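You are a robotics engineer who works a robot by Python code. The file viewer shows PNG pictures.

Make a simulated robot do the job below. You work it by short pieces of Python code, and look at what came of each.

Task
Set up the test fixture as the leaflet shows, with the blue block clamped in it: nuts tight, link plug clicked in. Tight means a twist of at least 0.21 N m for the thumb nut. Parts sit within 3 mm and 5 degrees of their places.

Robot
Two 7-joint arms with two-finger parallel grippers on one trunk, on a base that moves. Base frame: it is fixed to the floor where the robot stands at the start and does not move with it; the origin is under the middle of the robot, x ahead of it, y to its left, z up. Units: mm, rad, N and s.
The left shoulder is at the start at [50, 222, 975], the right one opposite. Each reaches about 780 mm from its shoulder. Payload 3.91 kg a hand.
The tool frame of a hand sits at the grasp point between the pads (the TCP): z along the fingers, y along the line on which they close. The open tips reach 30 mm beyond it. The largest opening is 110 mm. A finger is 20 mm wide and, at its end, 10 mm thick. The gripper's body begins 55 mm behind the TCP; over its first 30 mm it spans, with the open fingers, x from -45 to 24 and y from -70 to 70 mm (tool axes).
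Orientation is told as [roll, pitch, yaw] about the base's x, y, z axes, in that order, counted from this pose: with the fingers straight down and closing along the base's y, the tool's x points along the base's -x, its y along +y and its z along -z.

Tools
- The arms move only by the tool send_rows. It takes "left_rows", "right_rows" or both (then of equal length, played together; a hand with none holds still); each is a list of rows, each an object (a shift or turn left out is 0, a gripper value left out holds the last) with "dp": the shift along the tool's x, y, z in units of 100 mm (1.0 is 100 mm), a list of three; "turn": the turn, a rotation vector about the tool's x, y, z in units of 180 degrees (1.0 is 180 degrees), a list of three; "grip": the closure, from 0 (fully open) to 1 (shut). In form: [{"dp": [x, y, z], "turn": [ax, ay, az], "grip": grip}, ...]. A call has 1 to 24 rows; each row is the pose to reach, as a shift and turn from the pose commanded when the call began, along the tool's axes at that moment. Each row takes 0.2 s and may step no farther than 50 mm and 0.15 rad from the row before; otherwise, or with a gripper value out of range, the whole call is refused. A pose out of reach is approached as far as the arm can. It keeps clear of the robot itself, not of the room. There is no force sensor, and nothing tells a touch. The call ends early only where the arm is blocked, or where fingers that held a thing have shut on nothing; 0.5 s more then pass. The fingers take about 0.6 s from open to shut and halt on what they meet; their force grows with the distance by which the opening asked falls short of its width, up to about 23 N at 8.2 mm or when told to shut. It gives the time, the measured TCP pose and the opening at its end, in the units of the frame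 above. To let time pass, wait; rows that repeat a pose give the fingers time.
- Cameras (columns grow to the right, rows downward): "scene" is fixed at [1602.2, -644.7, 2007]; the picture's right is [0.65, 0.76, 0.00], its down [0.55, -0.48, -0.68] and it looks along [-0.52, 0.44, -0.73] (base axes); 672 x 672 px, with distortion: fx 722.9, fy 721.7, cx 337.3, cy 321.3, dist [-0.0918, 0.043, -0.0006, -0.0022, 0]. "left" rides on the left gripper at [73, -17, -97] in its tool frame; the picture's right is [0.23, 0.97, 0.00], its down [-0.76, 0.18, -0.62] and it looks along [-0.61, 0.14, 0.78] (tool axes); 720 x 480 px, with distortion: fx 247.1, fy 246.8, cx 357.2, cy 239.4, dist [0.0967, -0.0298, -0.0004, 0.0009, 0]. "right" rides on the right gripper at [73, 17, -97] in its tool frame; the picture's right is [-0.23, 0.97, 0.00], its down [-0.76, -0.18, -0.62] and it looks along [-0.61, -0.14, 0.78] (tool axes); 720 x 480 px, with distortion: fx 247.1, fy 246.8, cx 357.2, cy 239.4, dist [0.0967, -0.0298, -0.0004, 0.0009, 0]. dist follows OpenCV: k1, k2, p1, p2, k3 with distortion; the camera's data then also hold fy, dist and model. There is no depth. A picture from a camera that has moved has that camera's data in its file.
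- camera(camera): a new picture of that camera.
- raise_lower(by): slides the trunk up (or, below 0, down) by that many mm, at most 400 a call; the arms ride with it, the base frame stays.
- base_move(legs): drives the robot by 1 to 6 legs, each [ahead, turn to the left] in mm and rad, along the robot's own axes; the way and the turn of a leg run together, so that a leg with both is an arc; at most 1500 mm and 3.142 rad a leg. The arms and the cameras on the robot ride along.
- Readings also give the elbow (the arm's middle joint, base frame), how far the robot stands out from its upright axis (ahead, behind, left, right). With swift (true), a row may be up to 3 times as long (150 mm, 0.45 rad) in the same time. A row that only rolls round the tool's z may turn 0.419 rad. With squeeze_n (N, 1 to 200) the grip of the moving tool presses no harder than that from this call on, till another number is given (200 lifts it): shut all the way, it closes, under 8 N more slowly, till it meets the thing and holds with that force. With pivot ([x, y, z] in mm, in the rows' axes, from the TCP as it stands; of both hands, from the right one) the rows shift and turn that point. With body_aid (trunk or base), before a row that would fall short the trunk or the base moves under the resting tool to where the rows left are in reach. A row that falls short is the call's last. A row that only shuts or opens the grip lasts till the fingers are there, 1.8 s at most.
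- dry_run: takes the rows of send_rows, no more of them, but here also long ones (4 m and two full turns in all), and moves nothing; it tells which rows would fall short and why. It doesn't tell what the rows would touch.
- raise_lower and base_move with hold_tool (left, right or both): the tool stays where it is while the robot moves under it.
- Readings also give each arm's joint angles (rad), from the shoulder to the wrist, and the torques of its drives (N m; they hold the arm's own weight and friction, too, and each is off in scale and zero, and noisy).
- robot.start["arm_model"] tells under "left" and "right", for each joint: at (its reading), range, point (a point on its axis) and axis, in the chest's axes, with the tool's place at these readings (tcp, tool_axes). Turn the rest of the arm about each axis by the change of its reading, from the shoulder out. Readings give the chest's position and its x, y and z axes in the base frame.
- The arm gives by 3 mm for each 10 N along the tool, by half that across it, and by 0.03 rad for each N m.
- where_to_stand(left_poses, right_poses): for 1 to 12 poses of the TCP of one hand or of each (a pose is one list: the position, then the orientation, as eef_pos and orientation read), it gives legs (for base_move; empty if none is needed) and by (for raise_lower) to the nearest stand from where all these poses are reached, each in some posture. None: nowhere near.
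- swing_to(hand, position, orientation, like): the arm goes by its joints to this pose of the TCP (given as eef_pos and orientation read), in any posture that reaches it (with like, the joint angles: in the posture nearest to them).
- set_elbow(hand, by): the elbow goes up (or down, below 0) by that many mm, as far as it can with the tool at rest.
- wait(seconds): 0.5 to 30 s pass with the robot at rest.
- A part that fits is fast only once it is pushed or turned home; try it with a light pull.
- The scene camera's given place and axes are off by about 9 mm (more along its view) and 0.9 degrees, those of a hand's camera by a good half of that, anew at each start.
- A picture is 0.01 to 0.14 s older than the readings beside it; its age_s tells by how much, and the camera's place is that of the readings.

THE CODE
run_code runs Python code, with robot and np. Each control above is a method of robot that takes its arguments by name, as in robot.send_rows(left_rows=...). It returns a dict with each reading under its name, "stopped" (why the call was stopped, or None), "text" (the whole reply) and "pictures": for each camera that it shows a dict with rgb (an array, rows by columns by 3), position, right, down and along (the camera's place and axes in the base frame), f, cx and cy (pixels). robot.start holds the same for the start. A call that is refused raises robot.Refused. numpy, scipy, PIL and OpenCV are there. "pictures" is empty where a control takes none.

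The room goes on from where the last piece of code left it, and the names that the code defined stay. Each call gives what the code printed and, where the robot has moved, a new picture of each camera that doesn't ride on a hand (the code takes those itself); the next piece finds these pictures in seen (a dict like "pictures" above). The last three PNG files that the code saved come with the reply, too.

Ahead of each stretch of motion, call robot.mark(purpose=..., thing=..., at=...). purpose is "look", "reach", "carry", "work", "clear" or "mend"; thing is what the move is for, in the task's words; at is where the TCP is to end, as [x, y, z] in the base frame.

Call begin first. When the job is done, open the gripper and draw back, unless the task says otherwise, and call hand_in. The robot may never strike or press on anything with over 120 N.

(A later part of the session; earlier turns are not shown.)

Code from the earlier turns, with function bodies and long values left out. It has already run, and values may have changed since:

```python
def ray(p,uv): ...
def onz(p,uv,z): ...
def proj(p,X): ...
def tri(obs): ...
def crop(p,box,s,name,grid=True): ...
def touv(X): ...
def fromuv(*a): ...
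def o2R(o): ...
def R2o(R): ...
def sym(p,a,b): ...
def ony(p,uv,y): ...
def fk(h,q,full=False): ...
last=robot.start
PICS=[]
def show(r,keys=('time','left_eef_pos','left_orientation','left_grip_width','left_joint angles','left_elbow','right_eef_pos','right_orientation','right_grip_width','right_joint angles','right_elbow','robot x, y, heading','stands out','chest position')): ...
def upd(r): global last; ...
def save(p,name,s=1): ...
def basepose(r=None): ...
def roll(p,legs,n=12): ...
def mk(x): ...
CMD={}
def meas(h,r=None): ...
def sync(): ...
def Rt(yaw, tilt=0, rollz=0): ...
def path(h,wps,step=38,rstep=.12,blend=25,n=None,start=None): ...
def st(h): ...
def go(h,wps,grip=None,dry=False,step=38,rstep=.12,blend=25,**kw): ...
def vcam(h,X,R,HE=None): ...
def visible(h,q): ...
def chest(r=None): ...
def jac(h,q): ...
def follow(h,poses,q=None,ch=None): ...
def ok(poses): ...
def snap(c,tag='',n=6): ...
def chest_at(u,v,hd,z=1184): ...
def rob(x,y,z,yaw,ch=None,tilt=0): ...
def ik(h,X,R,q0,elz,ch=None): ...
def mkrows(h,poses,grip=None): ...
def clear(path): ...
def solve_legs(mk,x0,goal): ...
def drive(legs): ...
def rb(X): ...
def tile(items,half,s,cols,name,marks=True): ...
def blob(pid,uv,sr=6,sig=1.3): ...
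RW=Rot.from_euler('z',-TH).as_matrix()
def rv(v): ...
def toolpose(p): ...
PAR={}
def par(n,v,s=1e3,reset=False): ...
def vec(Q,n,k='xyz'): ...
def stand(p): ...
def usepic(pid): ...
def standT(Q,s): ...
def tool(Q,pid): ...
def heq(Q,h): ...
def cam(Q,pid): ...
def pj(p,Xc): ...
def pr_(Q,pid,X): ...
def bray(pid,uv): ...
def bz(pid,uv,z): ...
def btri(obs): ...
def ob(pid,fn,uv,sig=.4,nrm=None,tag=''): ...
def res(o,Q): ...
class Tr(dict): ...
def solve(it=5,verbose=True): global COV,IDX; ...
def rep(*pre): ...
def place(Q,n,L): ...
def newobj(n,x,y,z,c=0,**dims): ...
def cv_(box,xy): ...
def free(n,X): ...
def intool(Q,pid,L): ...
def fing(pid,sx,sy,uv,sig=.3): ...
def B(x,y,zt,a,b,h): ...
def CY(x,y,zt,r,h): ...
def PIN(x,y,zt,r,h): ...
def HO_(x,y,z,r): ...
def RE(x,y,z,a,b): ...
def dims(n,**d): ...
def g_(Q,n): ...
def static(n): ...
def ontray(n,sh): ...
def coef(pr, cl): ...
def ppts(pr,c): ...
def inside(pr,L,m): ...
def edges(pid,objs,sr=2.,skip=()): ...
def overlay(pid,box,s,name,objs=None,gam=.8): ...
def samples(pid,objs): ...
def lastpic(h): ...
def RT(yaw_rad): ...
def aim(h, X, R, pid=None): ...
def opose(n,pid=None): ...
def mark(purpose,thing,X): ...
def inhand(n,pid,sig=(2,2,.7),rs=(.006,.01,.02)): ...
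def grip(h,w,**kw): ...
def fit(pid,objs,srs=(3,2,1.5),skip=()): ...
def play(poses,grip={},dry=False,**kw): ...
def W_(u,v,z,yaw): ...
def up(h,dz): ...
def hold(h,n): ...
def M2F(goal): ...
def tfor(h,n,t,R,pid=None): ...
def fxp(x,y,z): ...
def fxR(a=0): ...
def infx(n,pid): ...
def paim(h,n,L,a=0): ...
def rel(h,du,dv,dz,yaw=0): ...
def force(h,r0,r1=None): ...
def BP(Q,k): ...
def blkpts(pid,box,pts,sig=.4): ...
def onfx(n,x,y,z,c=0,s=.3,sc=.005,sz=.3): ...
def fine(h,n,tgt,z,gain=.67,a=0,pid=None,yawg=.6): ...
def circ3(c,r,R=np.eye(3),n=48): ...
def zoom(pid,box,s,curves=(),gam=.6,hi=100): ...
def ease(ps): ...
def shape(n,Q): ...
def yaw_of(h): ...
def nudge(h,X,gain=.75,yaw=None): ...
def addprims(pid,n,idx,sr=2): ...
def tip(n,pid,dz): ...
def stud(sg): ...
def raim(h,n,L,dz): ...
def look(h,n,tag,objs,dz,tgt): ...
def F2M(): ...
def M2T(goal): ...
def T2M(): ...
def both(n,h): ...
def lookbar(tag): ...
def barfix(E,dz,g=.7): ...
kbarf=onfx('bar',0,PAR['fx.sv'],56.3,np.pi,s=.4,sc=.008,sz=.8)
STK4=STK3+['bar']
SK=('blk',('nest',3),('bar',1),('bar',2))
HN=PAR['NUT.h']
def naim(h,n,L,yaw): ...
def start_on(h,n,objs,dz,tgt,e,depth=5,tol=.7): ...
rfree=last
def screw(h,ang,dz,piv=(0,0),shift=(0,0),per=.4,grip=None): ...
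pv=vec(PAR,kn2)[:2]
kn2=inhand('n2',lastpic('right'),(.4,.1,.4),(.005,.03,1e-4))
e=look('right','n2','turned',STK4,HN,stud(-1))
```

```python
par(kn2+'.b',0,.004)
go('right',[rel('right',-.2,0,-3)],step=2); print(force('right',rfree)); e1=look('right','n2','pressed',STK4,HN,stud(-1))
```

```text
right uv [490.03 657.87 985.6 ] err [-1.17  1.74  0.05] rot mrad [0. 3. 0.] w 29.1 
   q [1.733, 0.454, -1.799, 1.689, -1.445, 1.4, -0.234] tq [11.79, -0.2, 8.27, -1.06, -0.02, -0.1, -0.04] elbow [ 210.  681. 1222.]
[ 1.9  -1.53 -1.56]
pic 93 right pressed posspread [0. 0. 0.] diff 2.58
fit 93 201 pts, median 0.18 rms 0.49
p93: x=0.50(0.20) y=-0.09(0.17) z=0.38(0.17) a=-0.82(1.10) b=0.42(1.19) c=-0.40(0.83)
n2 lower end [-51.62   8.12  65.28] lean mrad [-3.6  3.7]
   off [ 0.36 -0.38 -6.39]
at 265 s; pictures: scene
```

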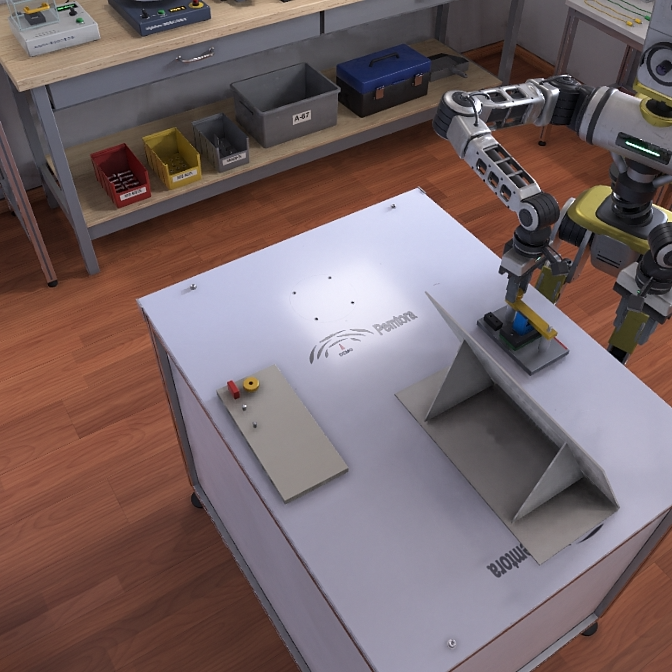

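```python
go('right',[rel('right',0,0,-5)],step=2); print(force('right',rfree)); e2=look('right','n2','pressed',STK4,HN,stud(-1))
if e1[2]-e2[2]>3.7:
    go('right',[rel('right',0,0,-3.5)],step=2); print(force('right',rfree)); e2=look('right','n2','pressed',STK4,HN,stud(-1))
overlay(lastpic('right'),(270,140,430,300),5,'a.png');
```

```text
right uv [491.08 656.31 982.1 ] err [-0.12  0.18  1.55] rot mrad [4. 7. 2.] w 29.1 
   q [1.726, 0.45, -1.803, 1.686, -1.45, 1.398, -0.236] tq [11.54, -0.02, 7.91, -0.55, -0.19, -0.77, 0.04] elbow [ 208.  679. 1220.]
[ 2.2  -1.45 -2.57]
pic 94 right pressed posspread [0. 0. 0.] diff 11.85
fit 94 198 pts, median 0.23 rms 0.48
p94: x=-0.10(0.19) y=0.47(0.16) z=-0.05(0.16) a=-0.69(1.08) b=1.24(1.19) c=-1.07(0.81)
n2 lower end [-51.94   8.57  61.48] lean mrad [-0.7  1.7]
   off [  0.03   0.08 -10.19]
right uv [491.08 656.31 982.1 ] err [-0.12  0.18  5.05] rot mrad [2. 5. 2.] w 29.1 
   q [1.726, 0.452, -1.803, 1.686, -1.45, 1.396, -0.236] tq [8.93, -1.07, 5.49, -0.99, -0.38, -1.17, 0.02] elbow [ 208.  679. 1220.]
[  5.3   -3.26 -11.49]
pic 95 right pressed posspread [0. 0. 0.] diff 7.47
fit 95 197 pts, median 0.19 rms 0.48
p95: x=-0.28(0.18) y=0.39(0.16) z=-0.12(0.16) a=-0.62(1.07) b=1.31(1.19) c=-0.85(0.81)
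n2 lower end [-52.04   8.59  61.35] lean mrad [-2.6  2.3]
   off [ -0.07   0.11 -10.31]
at 266 s; pictures: scene, a.png
```

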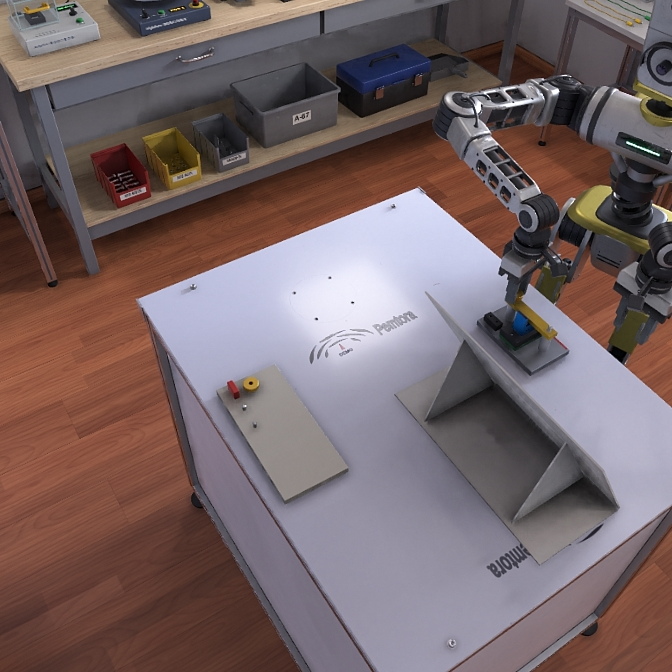

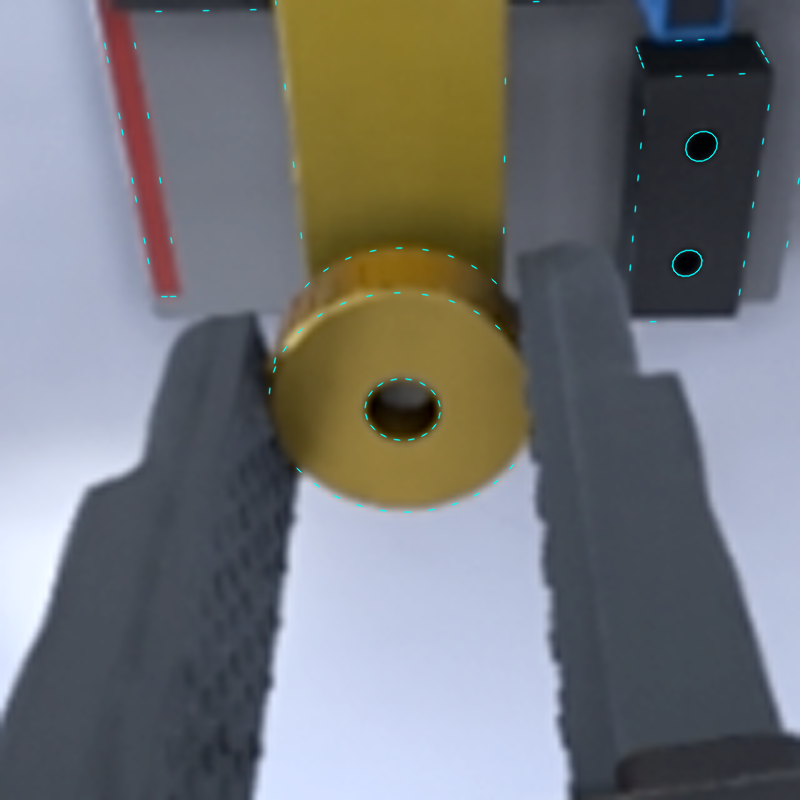

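```python
screw('right',3.05,-.8,pv); print(force('right',rfree)); e3=look('right','n2','turned',STK4,HN,stud(-1)); print('advance',e2[2]-e3[2]); overlay(lastpic('right'),(230,90,480,310),4,'a.png');
```

```text
right uv [490.38 655.6  981.7 ] err [ 0.39 -0.23  3.85] rot mrad [ 3.  4. -0.] w 29.1 
   q [1.822, 0.429, -1.932, 1.689, -1.367, 1.297, 2.8] tq [10.89, -0.06, 5.99, -1.19, -0.1, -0.3, -0.03] elbow [ 212.  685. 1248.]
[ 0.94 -3.05 -5.89]
pic 96 right turned posspread [0. 0. 0.] diff 2.88
fit 96 216 pts, median 0.2 rms 0.4
p96: x=-0.06(0.17) y=0.09(0.17) z=0.07(0.21) a=0.35(1.18) b=-0.14(1.18) c=-0.71(1.04)
n2 lower end [-51.62   8.52  60.3 ] lean mrad [8.6 1.8]
   off [  0.35   0.04 -11.36]
advance 1.0461984223045562
at 268 s; pictures: scene, a.png
```

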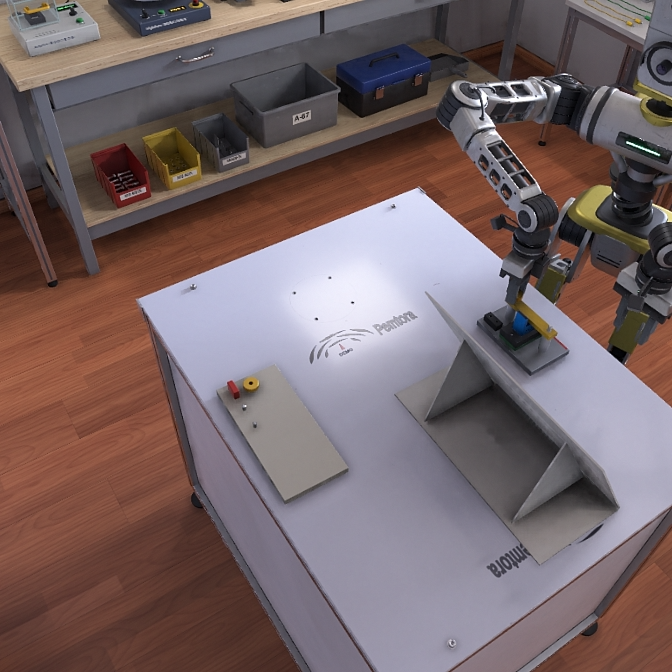

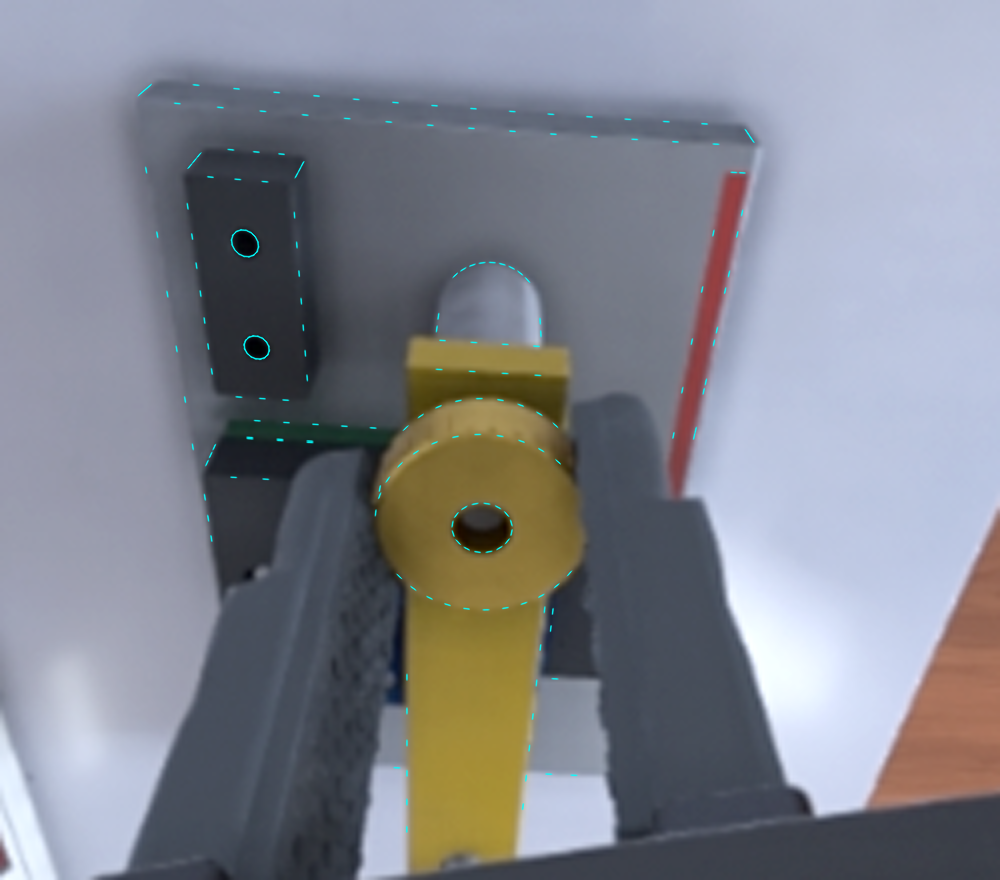

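```python
def rewind(h,n,sg,ang,lift,objs):
    t,R=opose(n,lastpic(h)); z=t[2]-PAR['fx.z']
    play({h:[rel(h,0,0,lift)]*2},{h:[0,40]}) if abs(lift)>.3 else grip(h,40)
    kf=onfx(n,*stud(sg)[:2],z,s=.25,sc=1e-4,sz=1.5)
    screw(h,-ang,0); assert not last['stopped']
    p=snap(h,'rewound'); fit(p['id'],objs+[n],skip=SK); rep(kf); X,Rr=tool(PAR,p['id']); d=fxR().T@(X-opose(n)[0]); print('TCP from nut top',d); return d
def regrip(h,n,sg,d,objs,want=19.5):
    if np.hypot(*d[:2])>1.3 or abs(d[2]-want)>1.3: play({h:[rel(h,-.6*d[0],-.6*d[1],.8*(want-d[2]))]*2},{h:[40,0]})
    else: grip(h,0)
    p=snap(h,'regripped'); fit(p['id'],objs+[n],skip=SK); k=inhand(n,p['id'],(.5,.2,.3),(.004,.004,1e-4)); fit(p['id'],objs+[n],skip=SK); rep(k); return k
d=rewind('right','n2',-1,5.55,3.8,STK4); rfree=last
kn2=regrip('right','n2',-1,d,STK4); pv=vec(PAR,kn2)[:2]; z0=tip('n2',lastpic('right'),HN)[0][2]
screw('right',5.55,2.0,pv); print(force('right',rfree)); e3=look('right','n2','turned',STK4,HN,stud(-1)); print('advance',z0-e3[2]-stud(-1)[2]); overlay(lastpic('right'),(230,90,480,310),4,'a.png');
```

```text
right uv [489.52 655.27 982.1 ] err [-0.47 -0.57  0.45] rot mrad [ 3.  2. -2.] w 40.1 
   q [1.824, 0.431, -1.93, 1.691, -1.365, 1.3, 2.798] tq [12.09, 0.3, 7.76, -1.21, 0.0, 0.01, -0.01] elbow [ 212.  684. 1247.]
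right uv [490.95 657.81 981.7 ] err [0.96 1.98 0.05] rot mrad [1. 1. 3.] w 40.1 
   q [1.655, 0.468, -1.717, 1.693, -1.511, 1.452, -2.726] tq [11.9, -0.12, 8.48, -0.7, 0.13, 0.12, 0.03] elbow [ 203.  678. 1204.]
pic 97 right rewound posspread [0. 0. 0.] diff 5.11
fit 97 213 pts, median 0.13 rms 0.44
p97: x=-0.73(0.16) y=-0.49(0.16) z=-0.22(0.20) a=-0.29(1.15) b=0.43(1.09) c=0.13(0.85)
n2_f20: x=-51.87(0.18) y=8.44(0.17) z=75.63(0.38) c=0.00(0.10)
TCP from nut top [ 0.12  0.6  19.44]
right uv [490.63 657.26 981.8 ] err [0.64 1.42 0.15] rot mrad [1. 1. 3.] w 28.7 
   q [1.655, 0.468, -1.717, 1.693, -1.511, 1.452, -2.728] tq [12.24, 0.11, 7.92, -0.65, -0.01, 0.14, 0.03] elbow [ 203.  678. 1204.]
pic 98 right regripped posspread [0. 0. 0.] diff 3.67
fit 98 209 pts, median 0.18 rms 0.47
p98: x=-0.71(0.15) y=-0.50(0.15) z=-0.06(0.18) a=-0.37(1.05) b=0.13(1.01) c=0.24(0.83)
fit 98 210 pts, median 0.18 rms 0.48
p98: x=-0.68(0.16) y=-0.50(0.16) z=-0.09(0.20) a=-0.30(1.19) b=0.29(1.11) c=0.16(0.83)
n2_h21: x=-0.27(0.20) y=-0.02(0.10) z=19.74(0.26) a=0.06(3.97) b=0.85(3.92) c=-0.00(0.10)
n2 lower end [-51.75   8.4   60.68] lean mrad [ 1.  -0.4]
right uv [490.91 656.79 980.3 ] err [0.94 1.16 0.65] rot mrad [ 3. -3. -2.] w 28.3 
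   q [1.803, 0.436, -1.911, 1.691, -1.382, 1.307, 2.803] tq [12.23, 0.92, 5.78, -2.17, -0.57, 0.42, 0.03] elbow [ 213.  685. 1242.]
[-2.3  -4.91 -3.14]
pic 99 right turned posspread [0. 0. 0.] diff 0.93
fit 99 210 pts, median 0.21 rms 0.39
p99: x=-0.21(0.17) y=0.00(0.16) z=0.13(0.20) a=-0.34(1.19) b=0.01(1.17) c=0.56(1.05)
n2 lower end [-51.43   8.69  59.57] lean mrad [-1.4 -0.9]
   off [  0.55   0.2  -12.1 ]
advance 1.1087941158961456
at 276 s; pictures: scene, a.png
```

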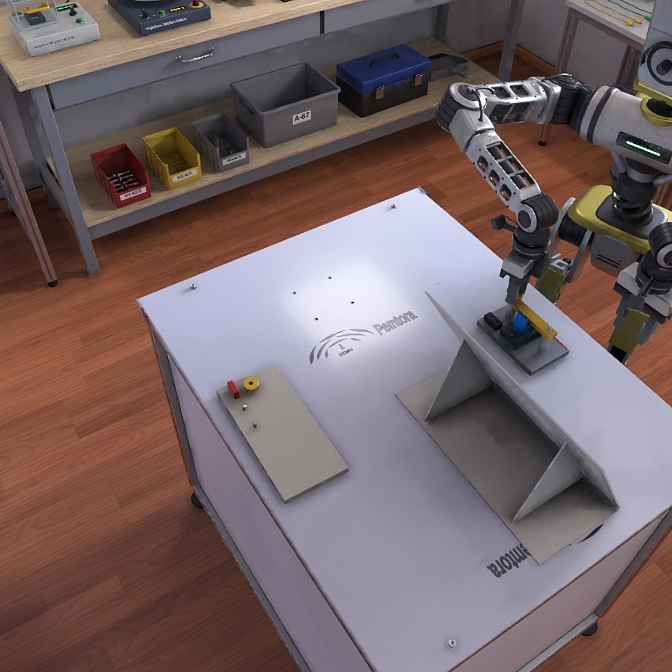

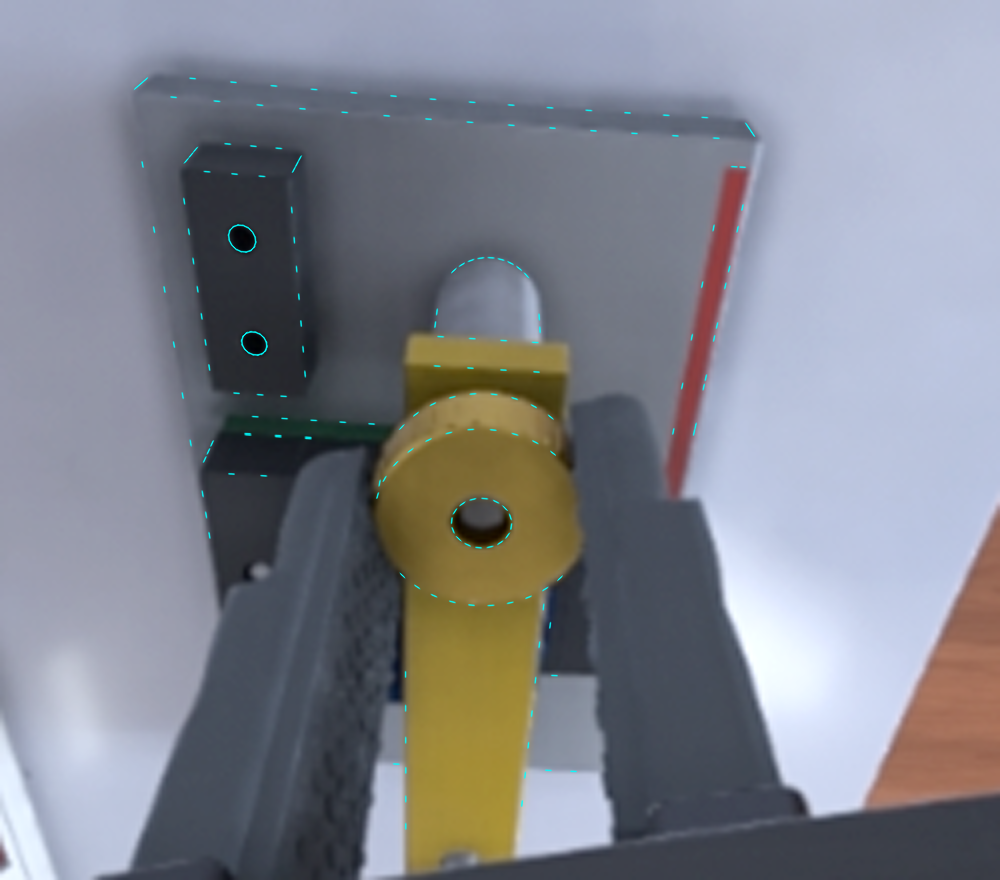

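```python
def stroke(h,n,sg,objs,ang,back=5.55,lift=0,want=19.5):
    global rfree,pv
    d=rewind(h,n,sg,back,lift,objs); rfree=last
    k=regrip(h,n,sg,d,objs,want); pv=vec(PAR,k)[:2]
    return more(h,n,sg,objs,ang)
def more(h,n,sg,objs,ang,per=.4):
    screw(h,ang,ang*.2,pv,per=per); print('force',force(h,rfree),'twist',last[h+'_joint torques'][6]); e=look(h,n,'turned',objs,HN,stud(sg))
    gap=e[2]+PAR['fx.sh']-PAR[kbarf+'.z']; print('GAP',round(gap,2)); return gap
gap=stroke('right','n2',-1,STK4,5.55)
if not last['stopped'] and gap>1.8 and abs(last['right_joint torques'][6])<.12: gap=stroke('right','n2',-1,STK4,5.55)
overlay(lastpic('right'),(230,90,480,310),4,'a.png');
```

```text
right uv [489.83 655.21 980.9 ] err [-0.14 -0.42  1.25] rot mrad [ 5. -1. -4.] w 40.4 
   q [1.801, 0.44, -1.911, 1.688, -1.384, 1.307, 2.801] tq [11.5, 0.3, 7.89, -0.77, 0.03, 0.04, -0.06] elbow [ 209.  685. 1240.]
right uv [489.48 656.88 980.6 ] err [-0.49  1.25  0.95] rot mrad [ 3. -1.  1.] w 40.4 
   q [1.651, 0.473, -1.714, 1.695, -1.515, 1.454, -2.728] tq [11.79, 0.11, 8.35, -0.13, 0.05, 0.08, 0.03] elbow [ 203.  678. 1200.]
pic 100 right rewound posspread [0. 0. 0.] diff 3.01
fit 100 215 pts, median 0.16 rms 0.45
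p100: x=0.14(0.15) y=-0.32(0.15) z=-0.18(0.20) a=-0.18(1.15) b=-0.10(1.09) c=0.32(0.83)
n2_f22: x=-51.92(0.18) y=8.48(0.17) z=74.68(0.37) c=0.00(0.10)
TCP from nut top [-0.97 -0.27 19.26]
right uv [491.85 657.24 980.  ] err [1.88 1.61 0.35] rot mrad [ 3. -1.  1.] w 28.9 
   q [1.651, 0.471, -1.712, 1.693, -1.513, 1.454, -2.728] tq [12.33, 0.49, 8.37, -0.36, -0.14, 0.19, 0.01] elbow [ 203.  678. 1200.]
pic 101 right regripped posspread [0. 0. 0.] diff 1.64
fit 101 211 pts, median 0.19 rms 0.5
p101: x=-0.77(0.14) y=-0.48(0.14) z=-0.37(0.18) a=-0.08(1.05) b=0.01(1.01) c=0.01(0.82)
fit 101 212 pts, median 0.2 rms 0.49
p101: x=-0.76(0.15) y=-0.47(0.15) z=-0.34(0.19) a=-0.13(1.19) b=0.17(1.11) c=-0.20(0.83)
n2_h23: x=-0.18(0.20) y=0.09(0.10) z=19.07(0.26) a=0.16(3.97) b=0.47(3.92) c=0.00(0.10)
right uv [490.62 657.36 978.9 ] err [0.59 1.86 0.36] rot mrad [ 3.  1. -4.] w 28.9 
   q [1.805, 0.431, -1.918, 1.688, -1.381, 1.306, 2.803] tq [11.47, 0.28, 7.0, -0.95, -0.17, -0.3, 0.08] elbow [ 216.  684. 1241.]
force [ 0.75 -2.83 -3.27] twist 0.08
pic 102 right turned posspread [0. 0. 0.] diff 5.26
fit 102 215 pts, median 0.2 rms 0.42
p102: x=-0.41(0.16) y=-0.54(0.15) z=0.14(0.20) a=-0.37(1.18) b=0.20(1.17) c=0.16(1.05)
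n2 lower end [-51.93   8.63  58.65] lean mrad [3.1 2. ]
   off [  0.05   0.14 -13.03]
GAP 1.84
right uv [490.37 654.99 978.9 ] err [ 0.34 -0.51  0.36] rot mrad [ 5.  4. -6.] w 39.9 
   q [1.803, 0.429, -1.918, 1.684, -1.382, 1.306, 2.806] tq [12.9, 0.81, 8.28, -1.14, 0.04, 0.1, -0.04] elbow [ 216.  684. 1241.]
right uv [489.86 655.02 979.1 ] err [-0.17 -0.48  0.56] rot mrad [ 4. -5. -2.] w 39.9 
   q [1.649, 0.469, -1.724, 1.686, -1.515, 1.442, -2.735] tq [11.64, -0.52, 8.21, -0.62, 0.11, 0.17, 0.03] elbow [ 202.  681. 1202.]
pic 103 right rewound posspread [0. 0. 0.] diff 1.82
fit 103 226 pts, median 0.18 rms 0.45
p103: x=-0.00(0.15) y=-0.85(0.15) z=-0.24(0.19) a=-0.62(1.14) b=-0.08(1.08) c=0.35(0.82)
n2_f24: x=-51.99(0.18) y=8.47(0.16) z=73.58(0.37) c=0.00(0.10)
TCP from nut top [-0.11 -2.18 18.56]
right uv [490.47 657.03 979.5 ] err [0.39 0.22 0.21] rot mrad [ 6. -4. -2.] w 29.1 
   q [1.651, 0.471, -1.723, 1.691, -1.511, 1.443, -2.728] tq [12.15, 0.68, 8.42, -1.02, -0.28, 0.24, 0.02] elbow [ 205.  682. 1205.]
pic 104 right regripped posspread [0. 0. 0.] diff 4.71
fit 104 209 pts, median 0.17 rms 0.48
p104: x=0.08(0.14) y=-0.28(0.14) z=0.26(0.18) a=0.17(1.05) b=-0.09(1.00) c=-0.54(0.81)
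fit 104 207 pts, median 0.19 rms 0.47
p104: x=0.07(0.15) y=-0.29(0.15) z=0.19(0.19) a=0.13(1.18) b=-0.36(1.10) c=-0.53(0.82)
n2_h25: x=-0.06(0.20) y=0.06(0.10) z=19.36(0.26) a=0.29(3.97) b=-0.06(3.92) c=-0.00(0.10)
right uv [491.51 657.49 978.5 ] err [1.39 0.73 0.32] rot mrad [-0. -0. -2.] w 29.1 
   q [1.796, 0.438, -1.908, 1.698, -1.398, 1.307, 2.813] tq [10.93, 0.63, 5.56, -0.03, 0.4, 1.13, 0.02] elbow [ 209.  682. 1239.]
force [-6.39  0.99 -1.38] twist 0.02
pic 105 right turned posspread [0. 0. 0.] diff 5.03
fit 105 229 pts, median 0.2 rms 0.43
p105: x=-0.39(0.15) y=0.20(0.13) z=-0.42(0.18) a=0.35(0.95) b=-0.43(1.05) c=-0.48(1.01)
n2 lower end [-51.95   8.39  57.55] lean mrad [0.  9.6]
   off [  0.04  -0.09 -14.13]
GAP 0.8
at 291 s; pictures: scene, a.png
```

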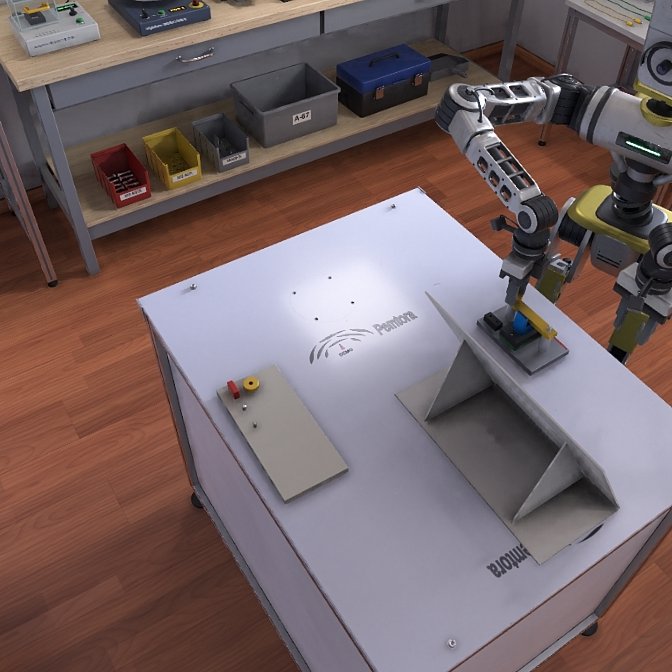

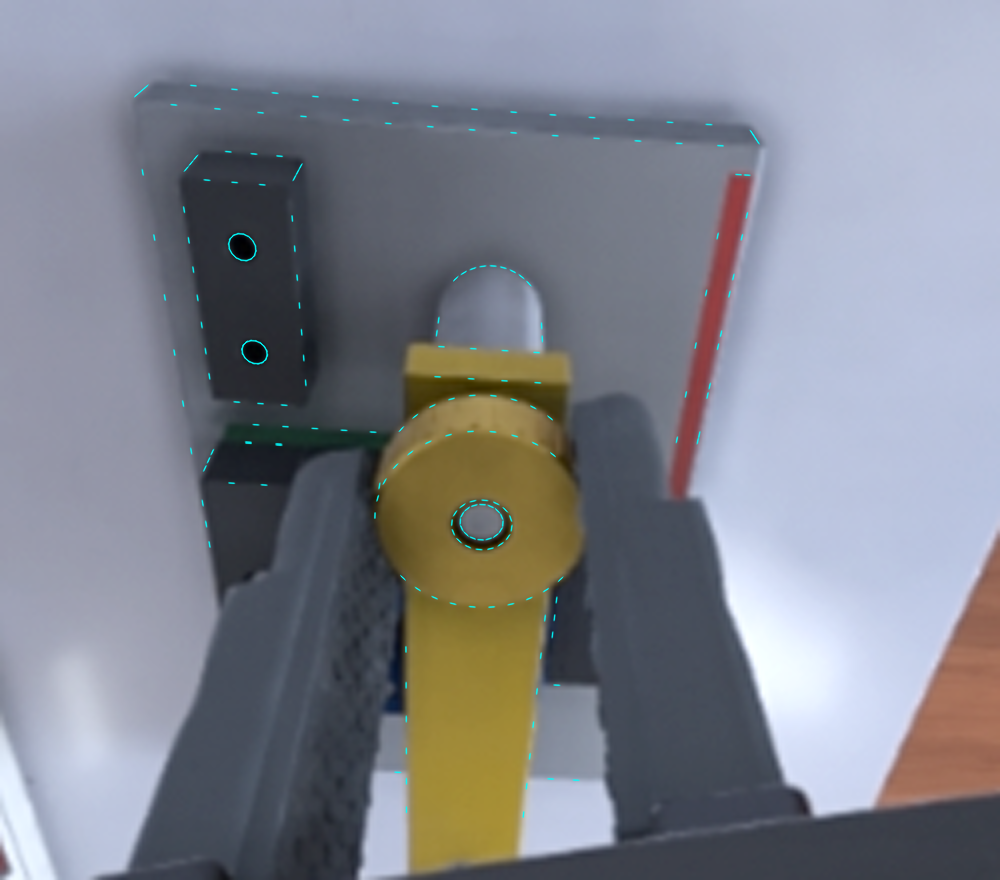

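```python
def tw(h): return last[h+'_joint torques'][6]*(1 if h=='right' else -1)
gap=stroke('right','n2',-1,STK4,1.6); tot=1.6
while tw('right')<.12 and tot<5.5 and not last['stopped']:
    screw('right',.8,.16,pv); tot+=.8; print(round(tot,2),'twist',tw('right'))
e=look('right','n2','turned',STK4,HN,stud(-1)); print(e[2]+PAR['fx.sh']-PAR[kbarf+'.z']); overlay(lastpic('right'),(270,140,430,300),5,'a.png');
```

```text
right uv [488.57 656.84 976.8 ] err [-1.55  0.09 -1.38] rot mrad [-1. -2. -8.] w 39.8 
   q [1.794, 0.443, -1.908, 1.702, -1.4, 1.307, 2.817] tq [12.1, -0.42, 8.05, -1.48, 0.09, 0.19, -0.07] elbow [ 208.  681. 1238.]
right uv [490.28 656.9  979.  ] err [0.16 0.14 0.82] rot mrad [ 1. -4.  0.] w 39.8 
   q [1.649, 0.473, -1.717, 1.7, -1.517, 1.447, -2.724] tq [11.47, -0.56, 8.42, -0.47, 0.07, 0.14, 0.0] elbow [ 204.  680. 1200.]
pic 106 right rewound posspread [0. 0. 0.] diff 4.66
fit 106 222 pts, median 0.16 rms 0.4
p106: x=-0.41(0.13) y=0.34(0.13) z=-0.60(0.17) a=0.48(0.96) b=-0.60(0.95) c=-0.38(0.81)
n2_f26: x=-51.97(0.18) y=8.43(0.16) z=72.31(0.35) c=0.00(0.10)
TCP from nut top [-0.77  0.99 19.05]
right uv [490.06 656.36 978.9 ] err [-0.06 -0.4   0.72] rot mrad [ 1. -4.  0.] w 28.5 
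   q [1.649, 0.473, -1.719, 1.7, -1.518, 1.447, -2.724] tq [11.48, -0.1, 8.63, -0.36, 0.33, -0.26, -0.02] elbow [ 204.  680. 1200.]
pic 107 right regripped posspread [0. 0. 0.] diff 0.92
fit 107 216 pts, median 0.15 rms 0.41
p107: x=-0.27(0.13) y=0.21(0.13) z=-0.34(0.16) a=-0.44(0.93) b=-0.51(0.91) c=0.32(0.79)
fit 107 217 pts, median 0.16 rms 0.42
p107: x=-0.26(0.13) y=0.21(0.13) z=-0.33(0.17) a=-0.33(0.97) b=-0.40(0.93) c=0.25(0.79)
n2_h27: x=-1.00(0.20) y=0.01(0.10) z=19.08(0.26) a=-0.09(3.97) b=1.00(3.93) c=0.00(0.10)
right uv [491.01 658.12 977.6 ] err [-0.46  0.87 -0.27] rot mrad [ 2.  1. -4.] w 28.5 
   q [1.693, 0.457, -1.775, 1.693, -1.482, 1.41, -1.124] tq [12.38, -0.77, 10.36, -0.35, 0.33, -1.24, 0.02] elbow [ 209.  682. 1214.]
force [ 3.41 -0.11  2.46] twist 0.02
pic 108 right turned posspread [0. 0. 0.] diff 0.92
fit 108 229 pts, median 0.23 rms 0.47
p108: x=-0.32(0.13) y=-0.39(0.13) z=-0.32(0.13) a=0.18(0.91) b=0.32(1.01) c=0.25(0.75)
n2 lower end [-52.03   8.4   57.11] lean mrad [-3.  -4.1]
   off [ -0.05  -0.08 -14.59]
GAP 0.45
right uv [491.48 657.69 977.4 ] err [-0.51  1.02 -0.31] rot mrad [ 2.  3. -3.] w 28.5 
   q [1.698, 0.454, -1.782, 1.689, -1.477, 1.407, -0.325] tq [12.96, -1.02, 10.31, 0.27, 0.25, -1.17, 0.0] elbow [ 209.  681. 1214.]
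2.4 twist 0.0
right uv [491.16 656.43 977.4 ] err [-0.76  0.53 -0.15] rot mrad [ 3.  5. -7.] w 28.5 
   q [1.714, 0.449, -1.806, 1.684, -1.461, 1.389, 0.475] tq [11.86, -1.21, 9.11, -0.26, 0.43, -0.92, 0.07] elbow [ 209.  683. 1218.]
3.2 twist 0.07
right uv [491.16 656.43 978.6 ] err [-0.17  1.03  1.21] rot mrad [ 3.  4. -3.] w 28.5 
   q [1.747, 0.445, -1.847, 1.686, -1.435, 1.36, 1.267] tq [12.46, -1.65, 10.28, -1.01, 0.27, -0.82, 0.06] elbow [ 209.  683. 1226.]
4.0 twist 0.06
right uv [490.01 655.34 977.4 ] err [-0.54 -0.13  0.17] rot mrad [ 1.  6. -3.] w 28.5 
   q [1.763, 0.442, -1.868, 1.688, -1.422, 1.346, 2.065] tq [13.36, -0.81, 9.5, -0.85, 0.27, -0.43, 0.03] elbow [ 209.  684. 1229.]
4.8 twist 0.03
right uv [488.84 656.38 976.9 ] err [-1.23  0.29 -0.17] rot mrad [0. 2. 1.] w 28.5 
   q [1.798, 0.438, -1.911, 1.696, -1.395, 1.309, 2.855] tq [12.86, 0.81, 8.95, -0.47, 0.24, 0.42, 0.13] elbow [ 211.  682. 1238.]
5.6 twist 0.13
pic 109 right turned posspread [0. 0. 0.] diff 0.87
fit 109 221 pts, median 0.2 rms 0.37
p109: x=0.34(0.15) y=0.34(0.12) z=-0.30(0.18) a=0.30(0.94) b=-0.29(1.06) c=0.03(1.00)
n2 lower end [-51.92   8.48  56.66] lean mrad [8.  4.7]
   off [  0.07  -0.01 -15.04]
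0.027054395116948626
at 301 s; pictures: scene, a.png
```

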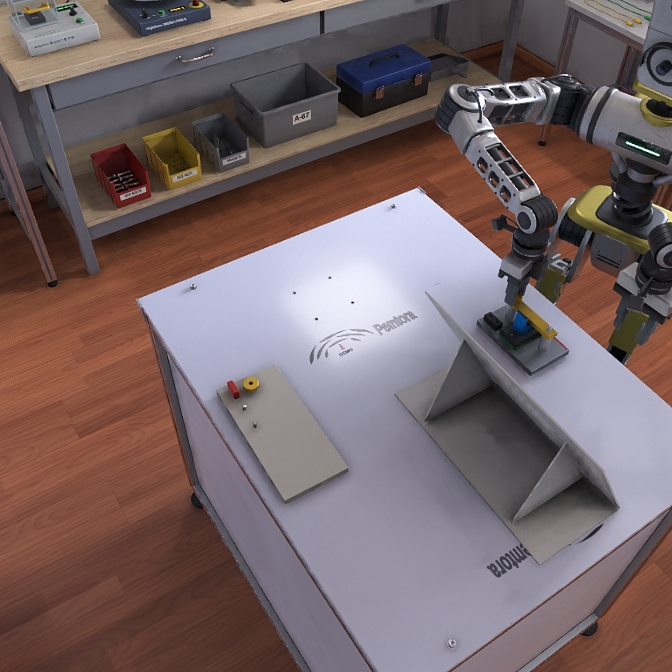

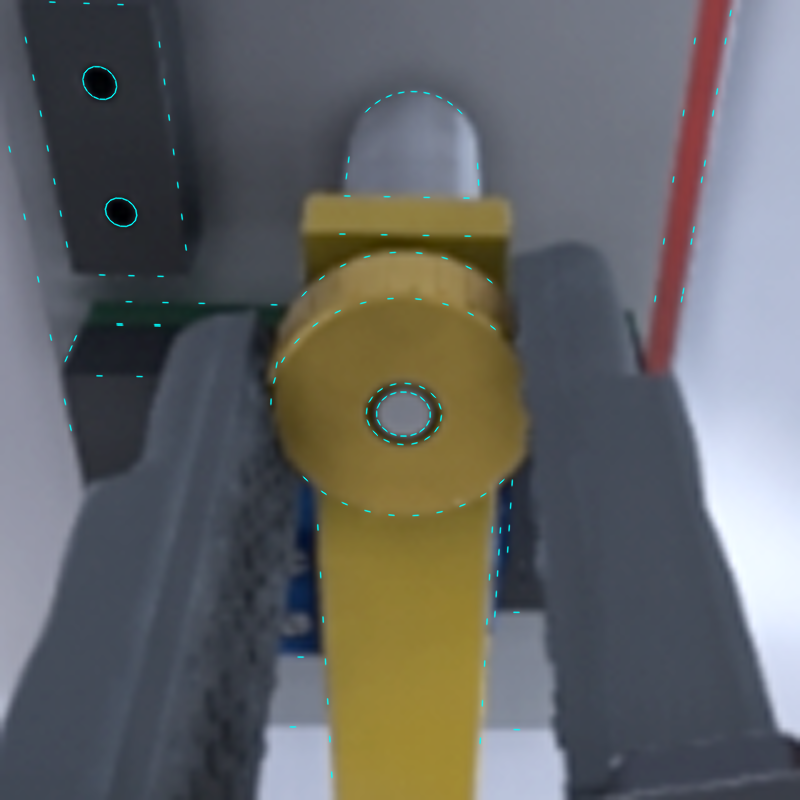

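```python
d=rewind('right','n2',-1,3.5,0,STK4); rfree=last
kn2=regrip('right','n2',-1,d,STK4); pv=vec(PAR,kn2)[:2]; tot=0; hist=[]; p0_=PICS[lastpic('right')]
while tw('right')<.33 and tot<3.3 and not last['stopped']:
    a=.3 if tw('right')<.2 else .2
    screw('right',a,.1*a,pv,per=.15); tot+=a; hist.append((round(tot,2),tw('right'),last['right_joint angles'][6]))
    if len(hist)>4 and min(x[1] for x in hist[-4:])>.15 and hist[-1][1]<hist[-4][1]+.02: break
print(hist)
e=look('right','n2','tight',STK4,HN,stud(-1)); print(e[2]+PAR['fx.sh']-PAR[kbarf+'.z'])
save(np.hstack([zoom(p0_['id'],(300,165,400,265),7,gam=.9),zoom(lastpic('right'),(300,165,400,265),7,gam=.9)]),'a.png')
```

```text
right uv [489.28 656.85 978.1 ] err [-0.79  0.76  1.03] rot mrad [ 0.  2. -1.] w 40.5 
   q [1.799, 0.44, -1.909, 1.7, -1.395, 1.311, 2.857] tq [11.53, 0.2, 7.95, -1.15, -0.02, 0.06, -0.06] elbow [ 211.  684. 1242.]
right uv [487.83 657.04 976.5 ] err [-2.24  0.95 -0.57] rot mrad [ 3. -3.  1.] w 40.5 
   q [1.693, 0.469, -1.778, 1.696, -1.48, 1.403, -0.635] tq [12.54, 0.16, 8.61, -0.85, 0.06, 0.11, -0.02] elbow [ 205.  679. 1209.]
pic 110 right rewound posspread [0. 0. 0.] diff 1.02
fit 110 203 pts, median 0.19 rms 0.39
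p110: x=0.21(0.15) y=-0.02(0.12) z=-0.09(0.16) a=-1.27(0.93) b=-0.29(1.11) c=-0.76(0.86)
n2_f28: x=-52.01(0.21) y=8.54(0.11) z=70.97(0.38) c=0.00(0.10)
TCP from nut top [-1.56 -0.47 19.47]
right uv [489.45 655.06 977.9 ] err [-1.56 -1.32  0.81] rot mrad [ 2. -4. -1.] w 29.0 
   q [1.693, 0.466, -1.778, 1.693, -1.48, 1.403, -0.634] tq [12.06, 0.02, 8.65, -0.65, 0.09, -0.46, 0.01] elbow [ 208.  679. 1211.]
pic 111 right regripped posspread [0. 0. 0.] diff 12.49
fit 111 194 pts, median 0.18 rms 0.38
p111: x=0.72(0.15) y=0.26(0.12) z=-0.18(0.16) a=-0.84(0.88) b=-0.30(1.08) c=0.08(0.83)
fit 111 197 pts, median 0.2 rms 0.39
p111: x=0.69(0.15) y=0.23(0.12) z=-0.17(0.16) a=-0.59(0.92) b=-0.42(1.10) c=0.21(0.84)
n2_h29: x=0.44(0.19) y=-0.02(0.10) z=19.73(0.26) a=-0.04(3.97) b=0.49(3.93) c=0.00(0.10)
right uv [491.01 657.42 975.6 ] err [ 0.07  0.92 -1.46] rot mrad [-0. -2.  1.] w 28.9 
   q [1.695, 0.463, -1.78, 1.695, -1.48, 1.401, -0.33] tq [12.25, 0.03, 7.44, -0.61, 0.19, 0.22, 0.06] elbow [ 208.  680. 1214.]
right uv [491.55 657.19 975.5 ] err [ 0.64  0.57 -1.53] rot mrad [ 2. -2. 10.] w 28.5 
   q [1.71, 0.456, -1.801, 1.693, -1.468, 1.386, -0.04] tq [12.83, 0.64, 8.84, -0.23, 0.23, 0.21, 0.32] elbow [ 210.  680. 1218.]
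right uv [491.41 657.48 976.8 ] err [ 0.5   0.76 -0.21] rot mrad [ 3. -1.  4.] w 29.0 
   q [1.712, 0.452, -1.803, 1.686, -1.463, 1.388, 0.162] tq [13.17, -0.18, 9.39, -1.03, -0.21, -0.43, 0.21] elbow [ 208.  680. 1216.]
right uv [491.86 657.14 976.7 ] err [ 0.93  0.34 -0.29] rot mrad [-3. -1.  1.] w 28.9 
   q [1.714, 0.454, -1.806, 1.689, -1.466, 1.382, 0.368] tq [11.5, -0.17, 7.39, 0.12, 0.44, -0.12, 0.12] elbow [ 207.  681. 1221.]
right uv [491.19 656.94 976.4 ] err [ 0.19  0.02 -0.56] rot mrad [-2. -4.  6.] w 29.2 
   q [1.717, 0.456, -1.81, 1.691, -1.463, 1.379, 0.66] tq [11.72, -0.18, 8.25, -0.05, 0.43, -0.21, 0.16] elbow [ 209.  683. 1220.]
right uv [491.28 655.64 977.5 ] err [ 0.19 -1.37  0.57] rot mrad [-3. -2.  2.] w 28.4 
   q [1.744, 0.449, -1.841, 1.691, -1.445, 1.358, 0.967] tq [12.91, -0.94, 9.04, -0.32, 0.36, -0.44, 0.11] elbow [ 212.  679. 1225.]
right uv [490.59 657.55 977.6 ] err [-0.62  0.48  0.7 ] rot mrad [-4.  1.  4.] w 29.4 
   q [1.749, 0.45, -1.848, 1.698, -1.442, 1.354, 1.267] tq [11.99, -0.2, 8.98, -0.76, 0.34, -0.59, 0.19] elbow [ 208.  682. 1227.]
right uv [490.71 658.08 977.5 ] err [-0.63  0.98  0.63] rot mrad [ 2. -1. 10.] w 28.6 
   q [1.752, 0.447, -1.854, 1.695, -1.431, 1.351, 1.557] tq [12.68, -0.71, 8.68, -1.17, 0.12, -0.62, 0.22] elbow [ 210.  682. 1229.]
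right uv [489.7  658.73 977.1 ] err [-1.72  1.64  0.25] rot mrad [-1.  4.  1.] w 29.5 
   q [1.756, 0.443, -1.859, 1.695, -1.429, 1.349, 1.766] tq [11.87, -0.84, 8.22, -0.94, 0.09, -1.14, 0.22] elbow [ 208.  681. 1230.]
right uv [489.78 658.24 976.9 ] err [-1.73  1.17  0.07] rot mrad [ 1. -2. -5.] w 28.8 
   q [1.759, 0.445, -1.862, 1.695, -1.426, 1.342, 1.969] tq [12.86, -0.82, 8.81, -0.96, -0.21, -0.89, 0.03] elbow [ 211.  683. 1225.]
right uv [492.62 658.16 975.3 ] err [ 0.99  1.16 -1.5 ] rot mrad [-0.  4.  3.] w 29.3 
   q [1.782, 0.435, -1.894, 1.695, -1.408, 1.321, 2.262] tq [12.23, 0.32, 8.0, -0.78, 0.08, -0.15, 0.19] elbow [ 213.  682. 1232.]
right uv [491.82 658.75 977.8 ] err [0.1  1.84 1.03] rot mrad [-1.  1.  7.] w 28.5 
   q [1.789, 0.431, -1.902, 1.693, -1.401, 1.312, 2.559] tq [11.67, -0.04, 7.57, -1.42, 0.15, 0.28, 0.25] elbow [ 212.  682. 1238.]
right uv [491.97 658.47 977.8 ] err [0.2  1.64 1.05] rot mrad [-5.  0.  9.] w 29.0 
   q [1.794, 0.431, -1.909, 1.696, -1.401, 1.304, 2.758] tq [12.25, 0.2, 7.08, -0.94, 0.39, 0.56, 0.23] elbow [ 212.  684. 1240.]
[(0.3, 0.06, -0.33), (0.6, 0.32, -0.04), (0.8, 0.21, 0.162), (1.0, 0.12, 0.368), (1.3, 0.16, 0.66), (1.6, 0.11, 0.967), (1.9, 0.19, 1.267), (2.2, 0.22, 1.557), (2.4, 0.22, 1.766), (2.6, 0.03, 1.969), (2.9, 0.19, 2.262), (3.2, 0.25, 2.559), (3.4, 0.23, 2.758)]
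pic 112 right tight posspread [0. 0. 0.] diff 10.1
fit 112 222 pts, median 0.21 rms 0.5
p112: x=0.32(0.14) y=-0.01(0.12) z=-0.05(0.17) a=0.05(0.94) b=-0.31(0.99) c=0.17(1.01)
n2 lower end [-50.29   8.88  55.56] lean mrad [-6.1  9.7]
   off [  1.69   0.4  -16.14]
-0.9174131067575857
at 314 s; pictures: scene, a.png
```

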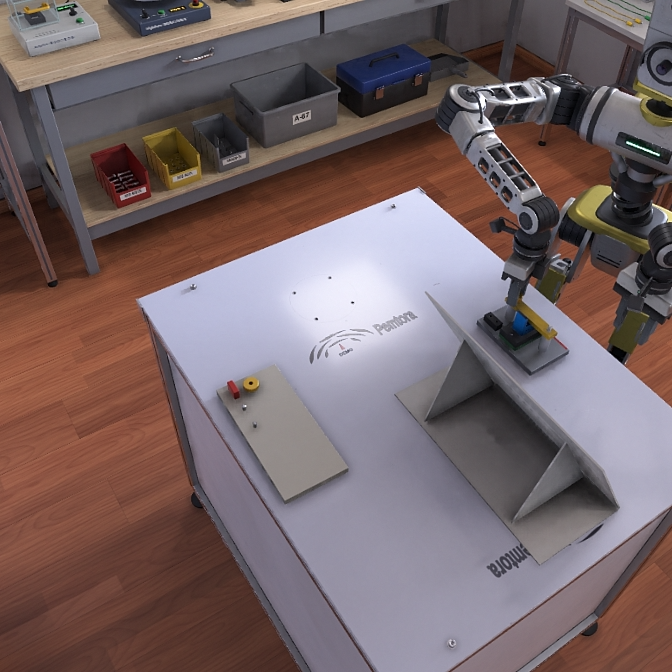

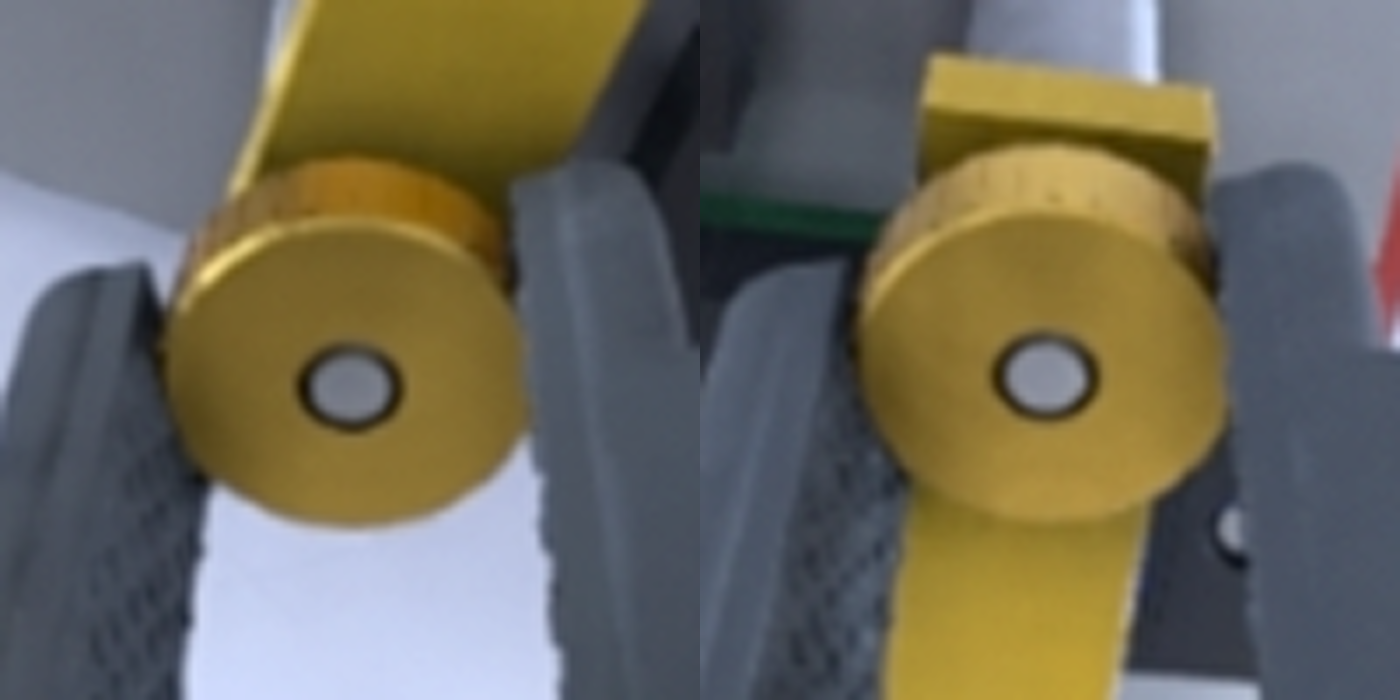

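```python
kn2f=onfx('n2',*stud(-1)[:2],71,s=.2,sc=1e-4,sz=1.5); fit(112,STK4+['n2'],skip=SK); rep(kn2f,'n2_f28',kbarf,'NUT')
STK5=STK4+['n2']
TRp=rob(420,-175,1030,199); TLp=rob(450,45,1030,250)
mark('clear','thumb nut',touv(TRp[0])); grip('right',44)
p=snap('right','nut released'); kn2f=onfx('n2',*stud(-1)[:2],71,s=.2,sc=1e-4,sz=1.5); fit(p['id'],STK5,skip=SK); rep(kn2f)
row=[]
for pid in(105,109,112,p['id']):
    c=pr_(PAR,pid,fxp(*stud(-1)))[0].round().astype(int); row.append(zoom(pid,(c[0]-32,c[1]-40,c[0]+32,c[1]+24),6,gam=1))
save(np.hstack(row),'a.png')
pr=path('right',[up('right',32),TRp],step=22,rstep=.128,blend=12); pl=hold('left',6)+path('left',[TLp],step=22,rstep=.128)
print(len(pl),len(pr),follow('left',pl)[0],follow('right',pr)[0]); assert ok({'left':pl,'right':pr})
```

```text
fit 112 227 pts, median 0.19 rms 0.45
p112: x=0.28(0.14) y=-0.01(0.12) z=0.01(0.17) a=0.06(0.92) b=-0.45(0.98) c=0.20(1.01)
n2_f30: x=-51.92(0.18) y=8.51(0.10) z=71.25(0.34) c=0.00(0.10)
n2_f28: x=-52.01(0.21) y=8.54(0.11) z=70.98(0.38) c=-0.00(0.10)
bar_f18: x=-0.46(0.10) y=8.34(0.06) z=56.47(0.20) c=3142.34(1.26)
NUT: R=14.90(0.02) h=14.84(0.08) r=4.21(0.01) k=10.00(0.09)
right uv [491.47 659.1  976.8 ] err [-0.3   2.27  0.05] rot mrad [-3. -0.  3.] w 44.3 
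   q [1.796, 0.431, -1.911, 1.702, -1.401, 1.304, 2.77] tq [12.5, 0.49, 7.72, -0.97, -0.02, 0.0, -0.01] elbow [ 211.  685. 1241.]
pic 113 right nut released posspread [0. 0. 0.] diff 0.89
fit 113 273 pts, median 0.2 rms 0.45
p113: x=0.48(0.13) y=-0.85(0.11) z=-0.18(0.16) a=-1.10(0.90) b=0.32(0.93) c=-1.27(0.85)
n2_f31: x=-51.96(0.18) y=8.48(0.09) z=71.22(0.33) c=0.00(0.10)
19 18 [ 2.02  0.28 -2.04  1.59 -1.12  1.26  2.35] [ 1.84  0.79 -1.78  1.89 -1.39  1.5   0.75]
at 315 s; pictures: scene, a.png
```

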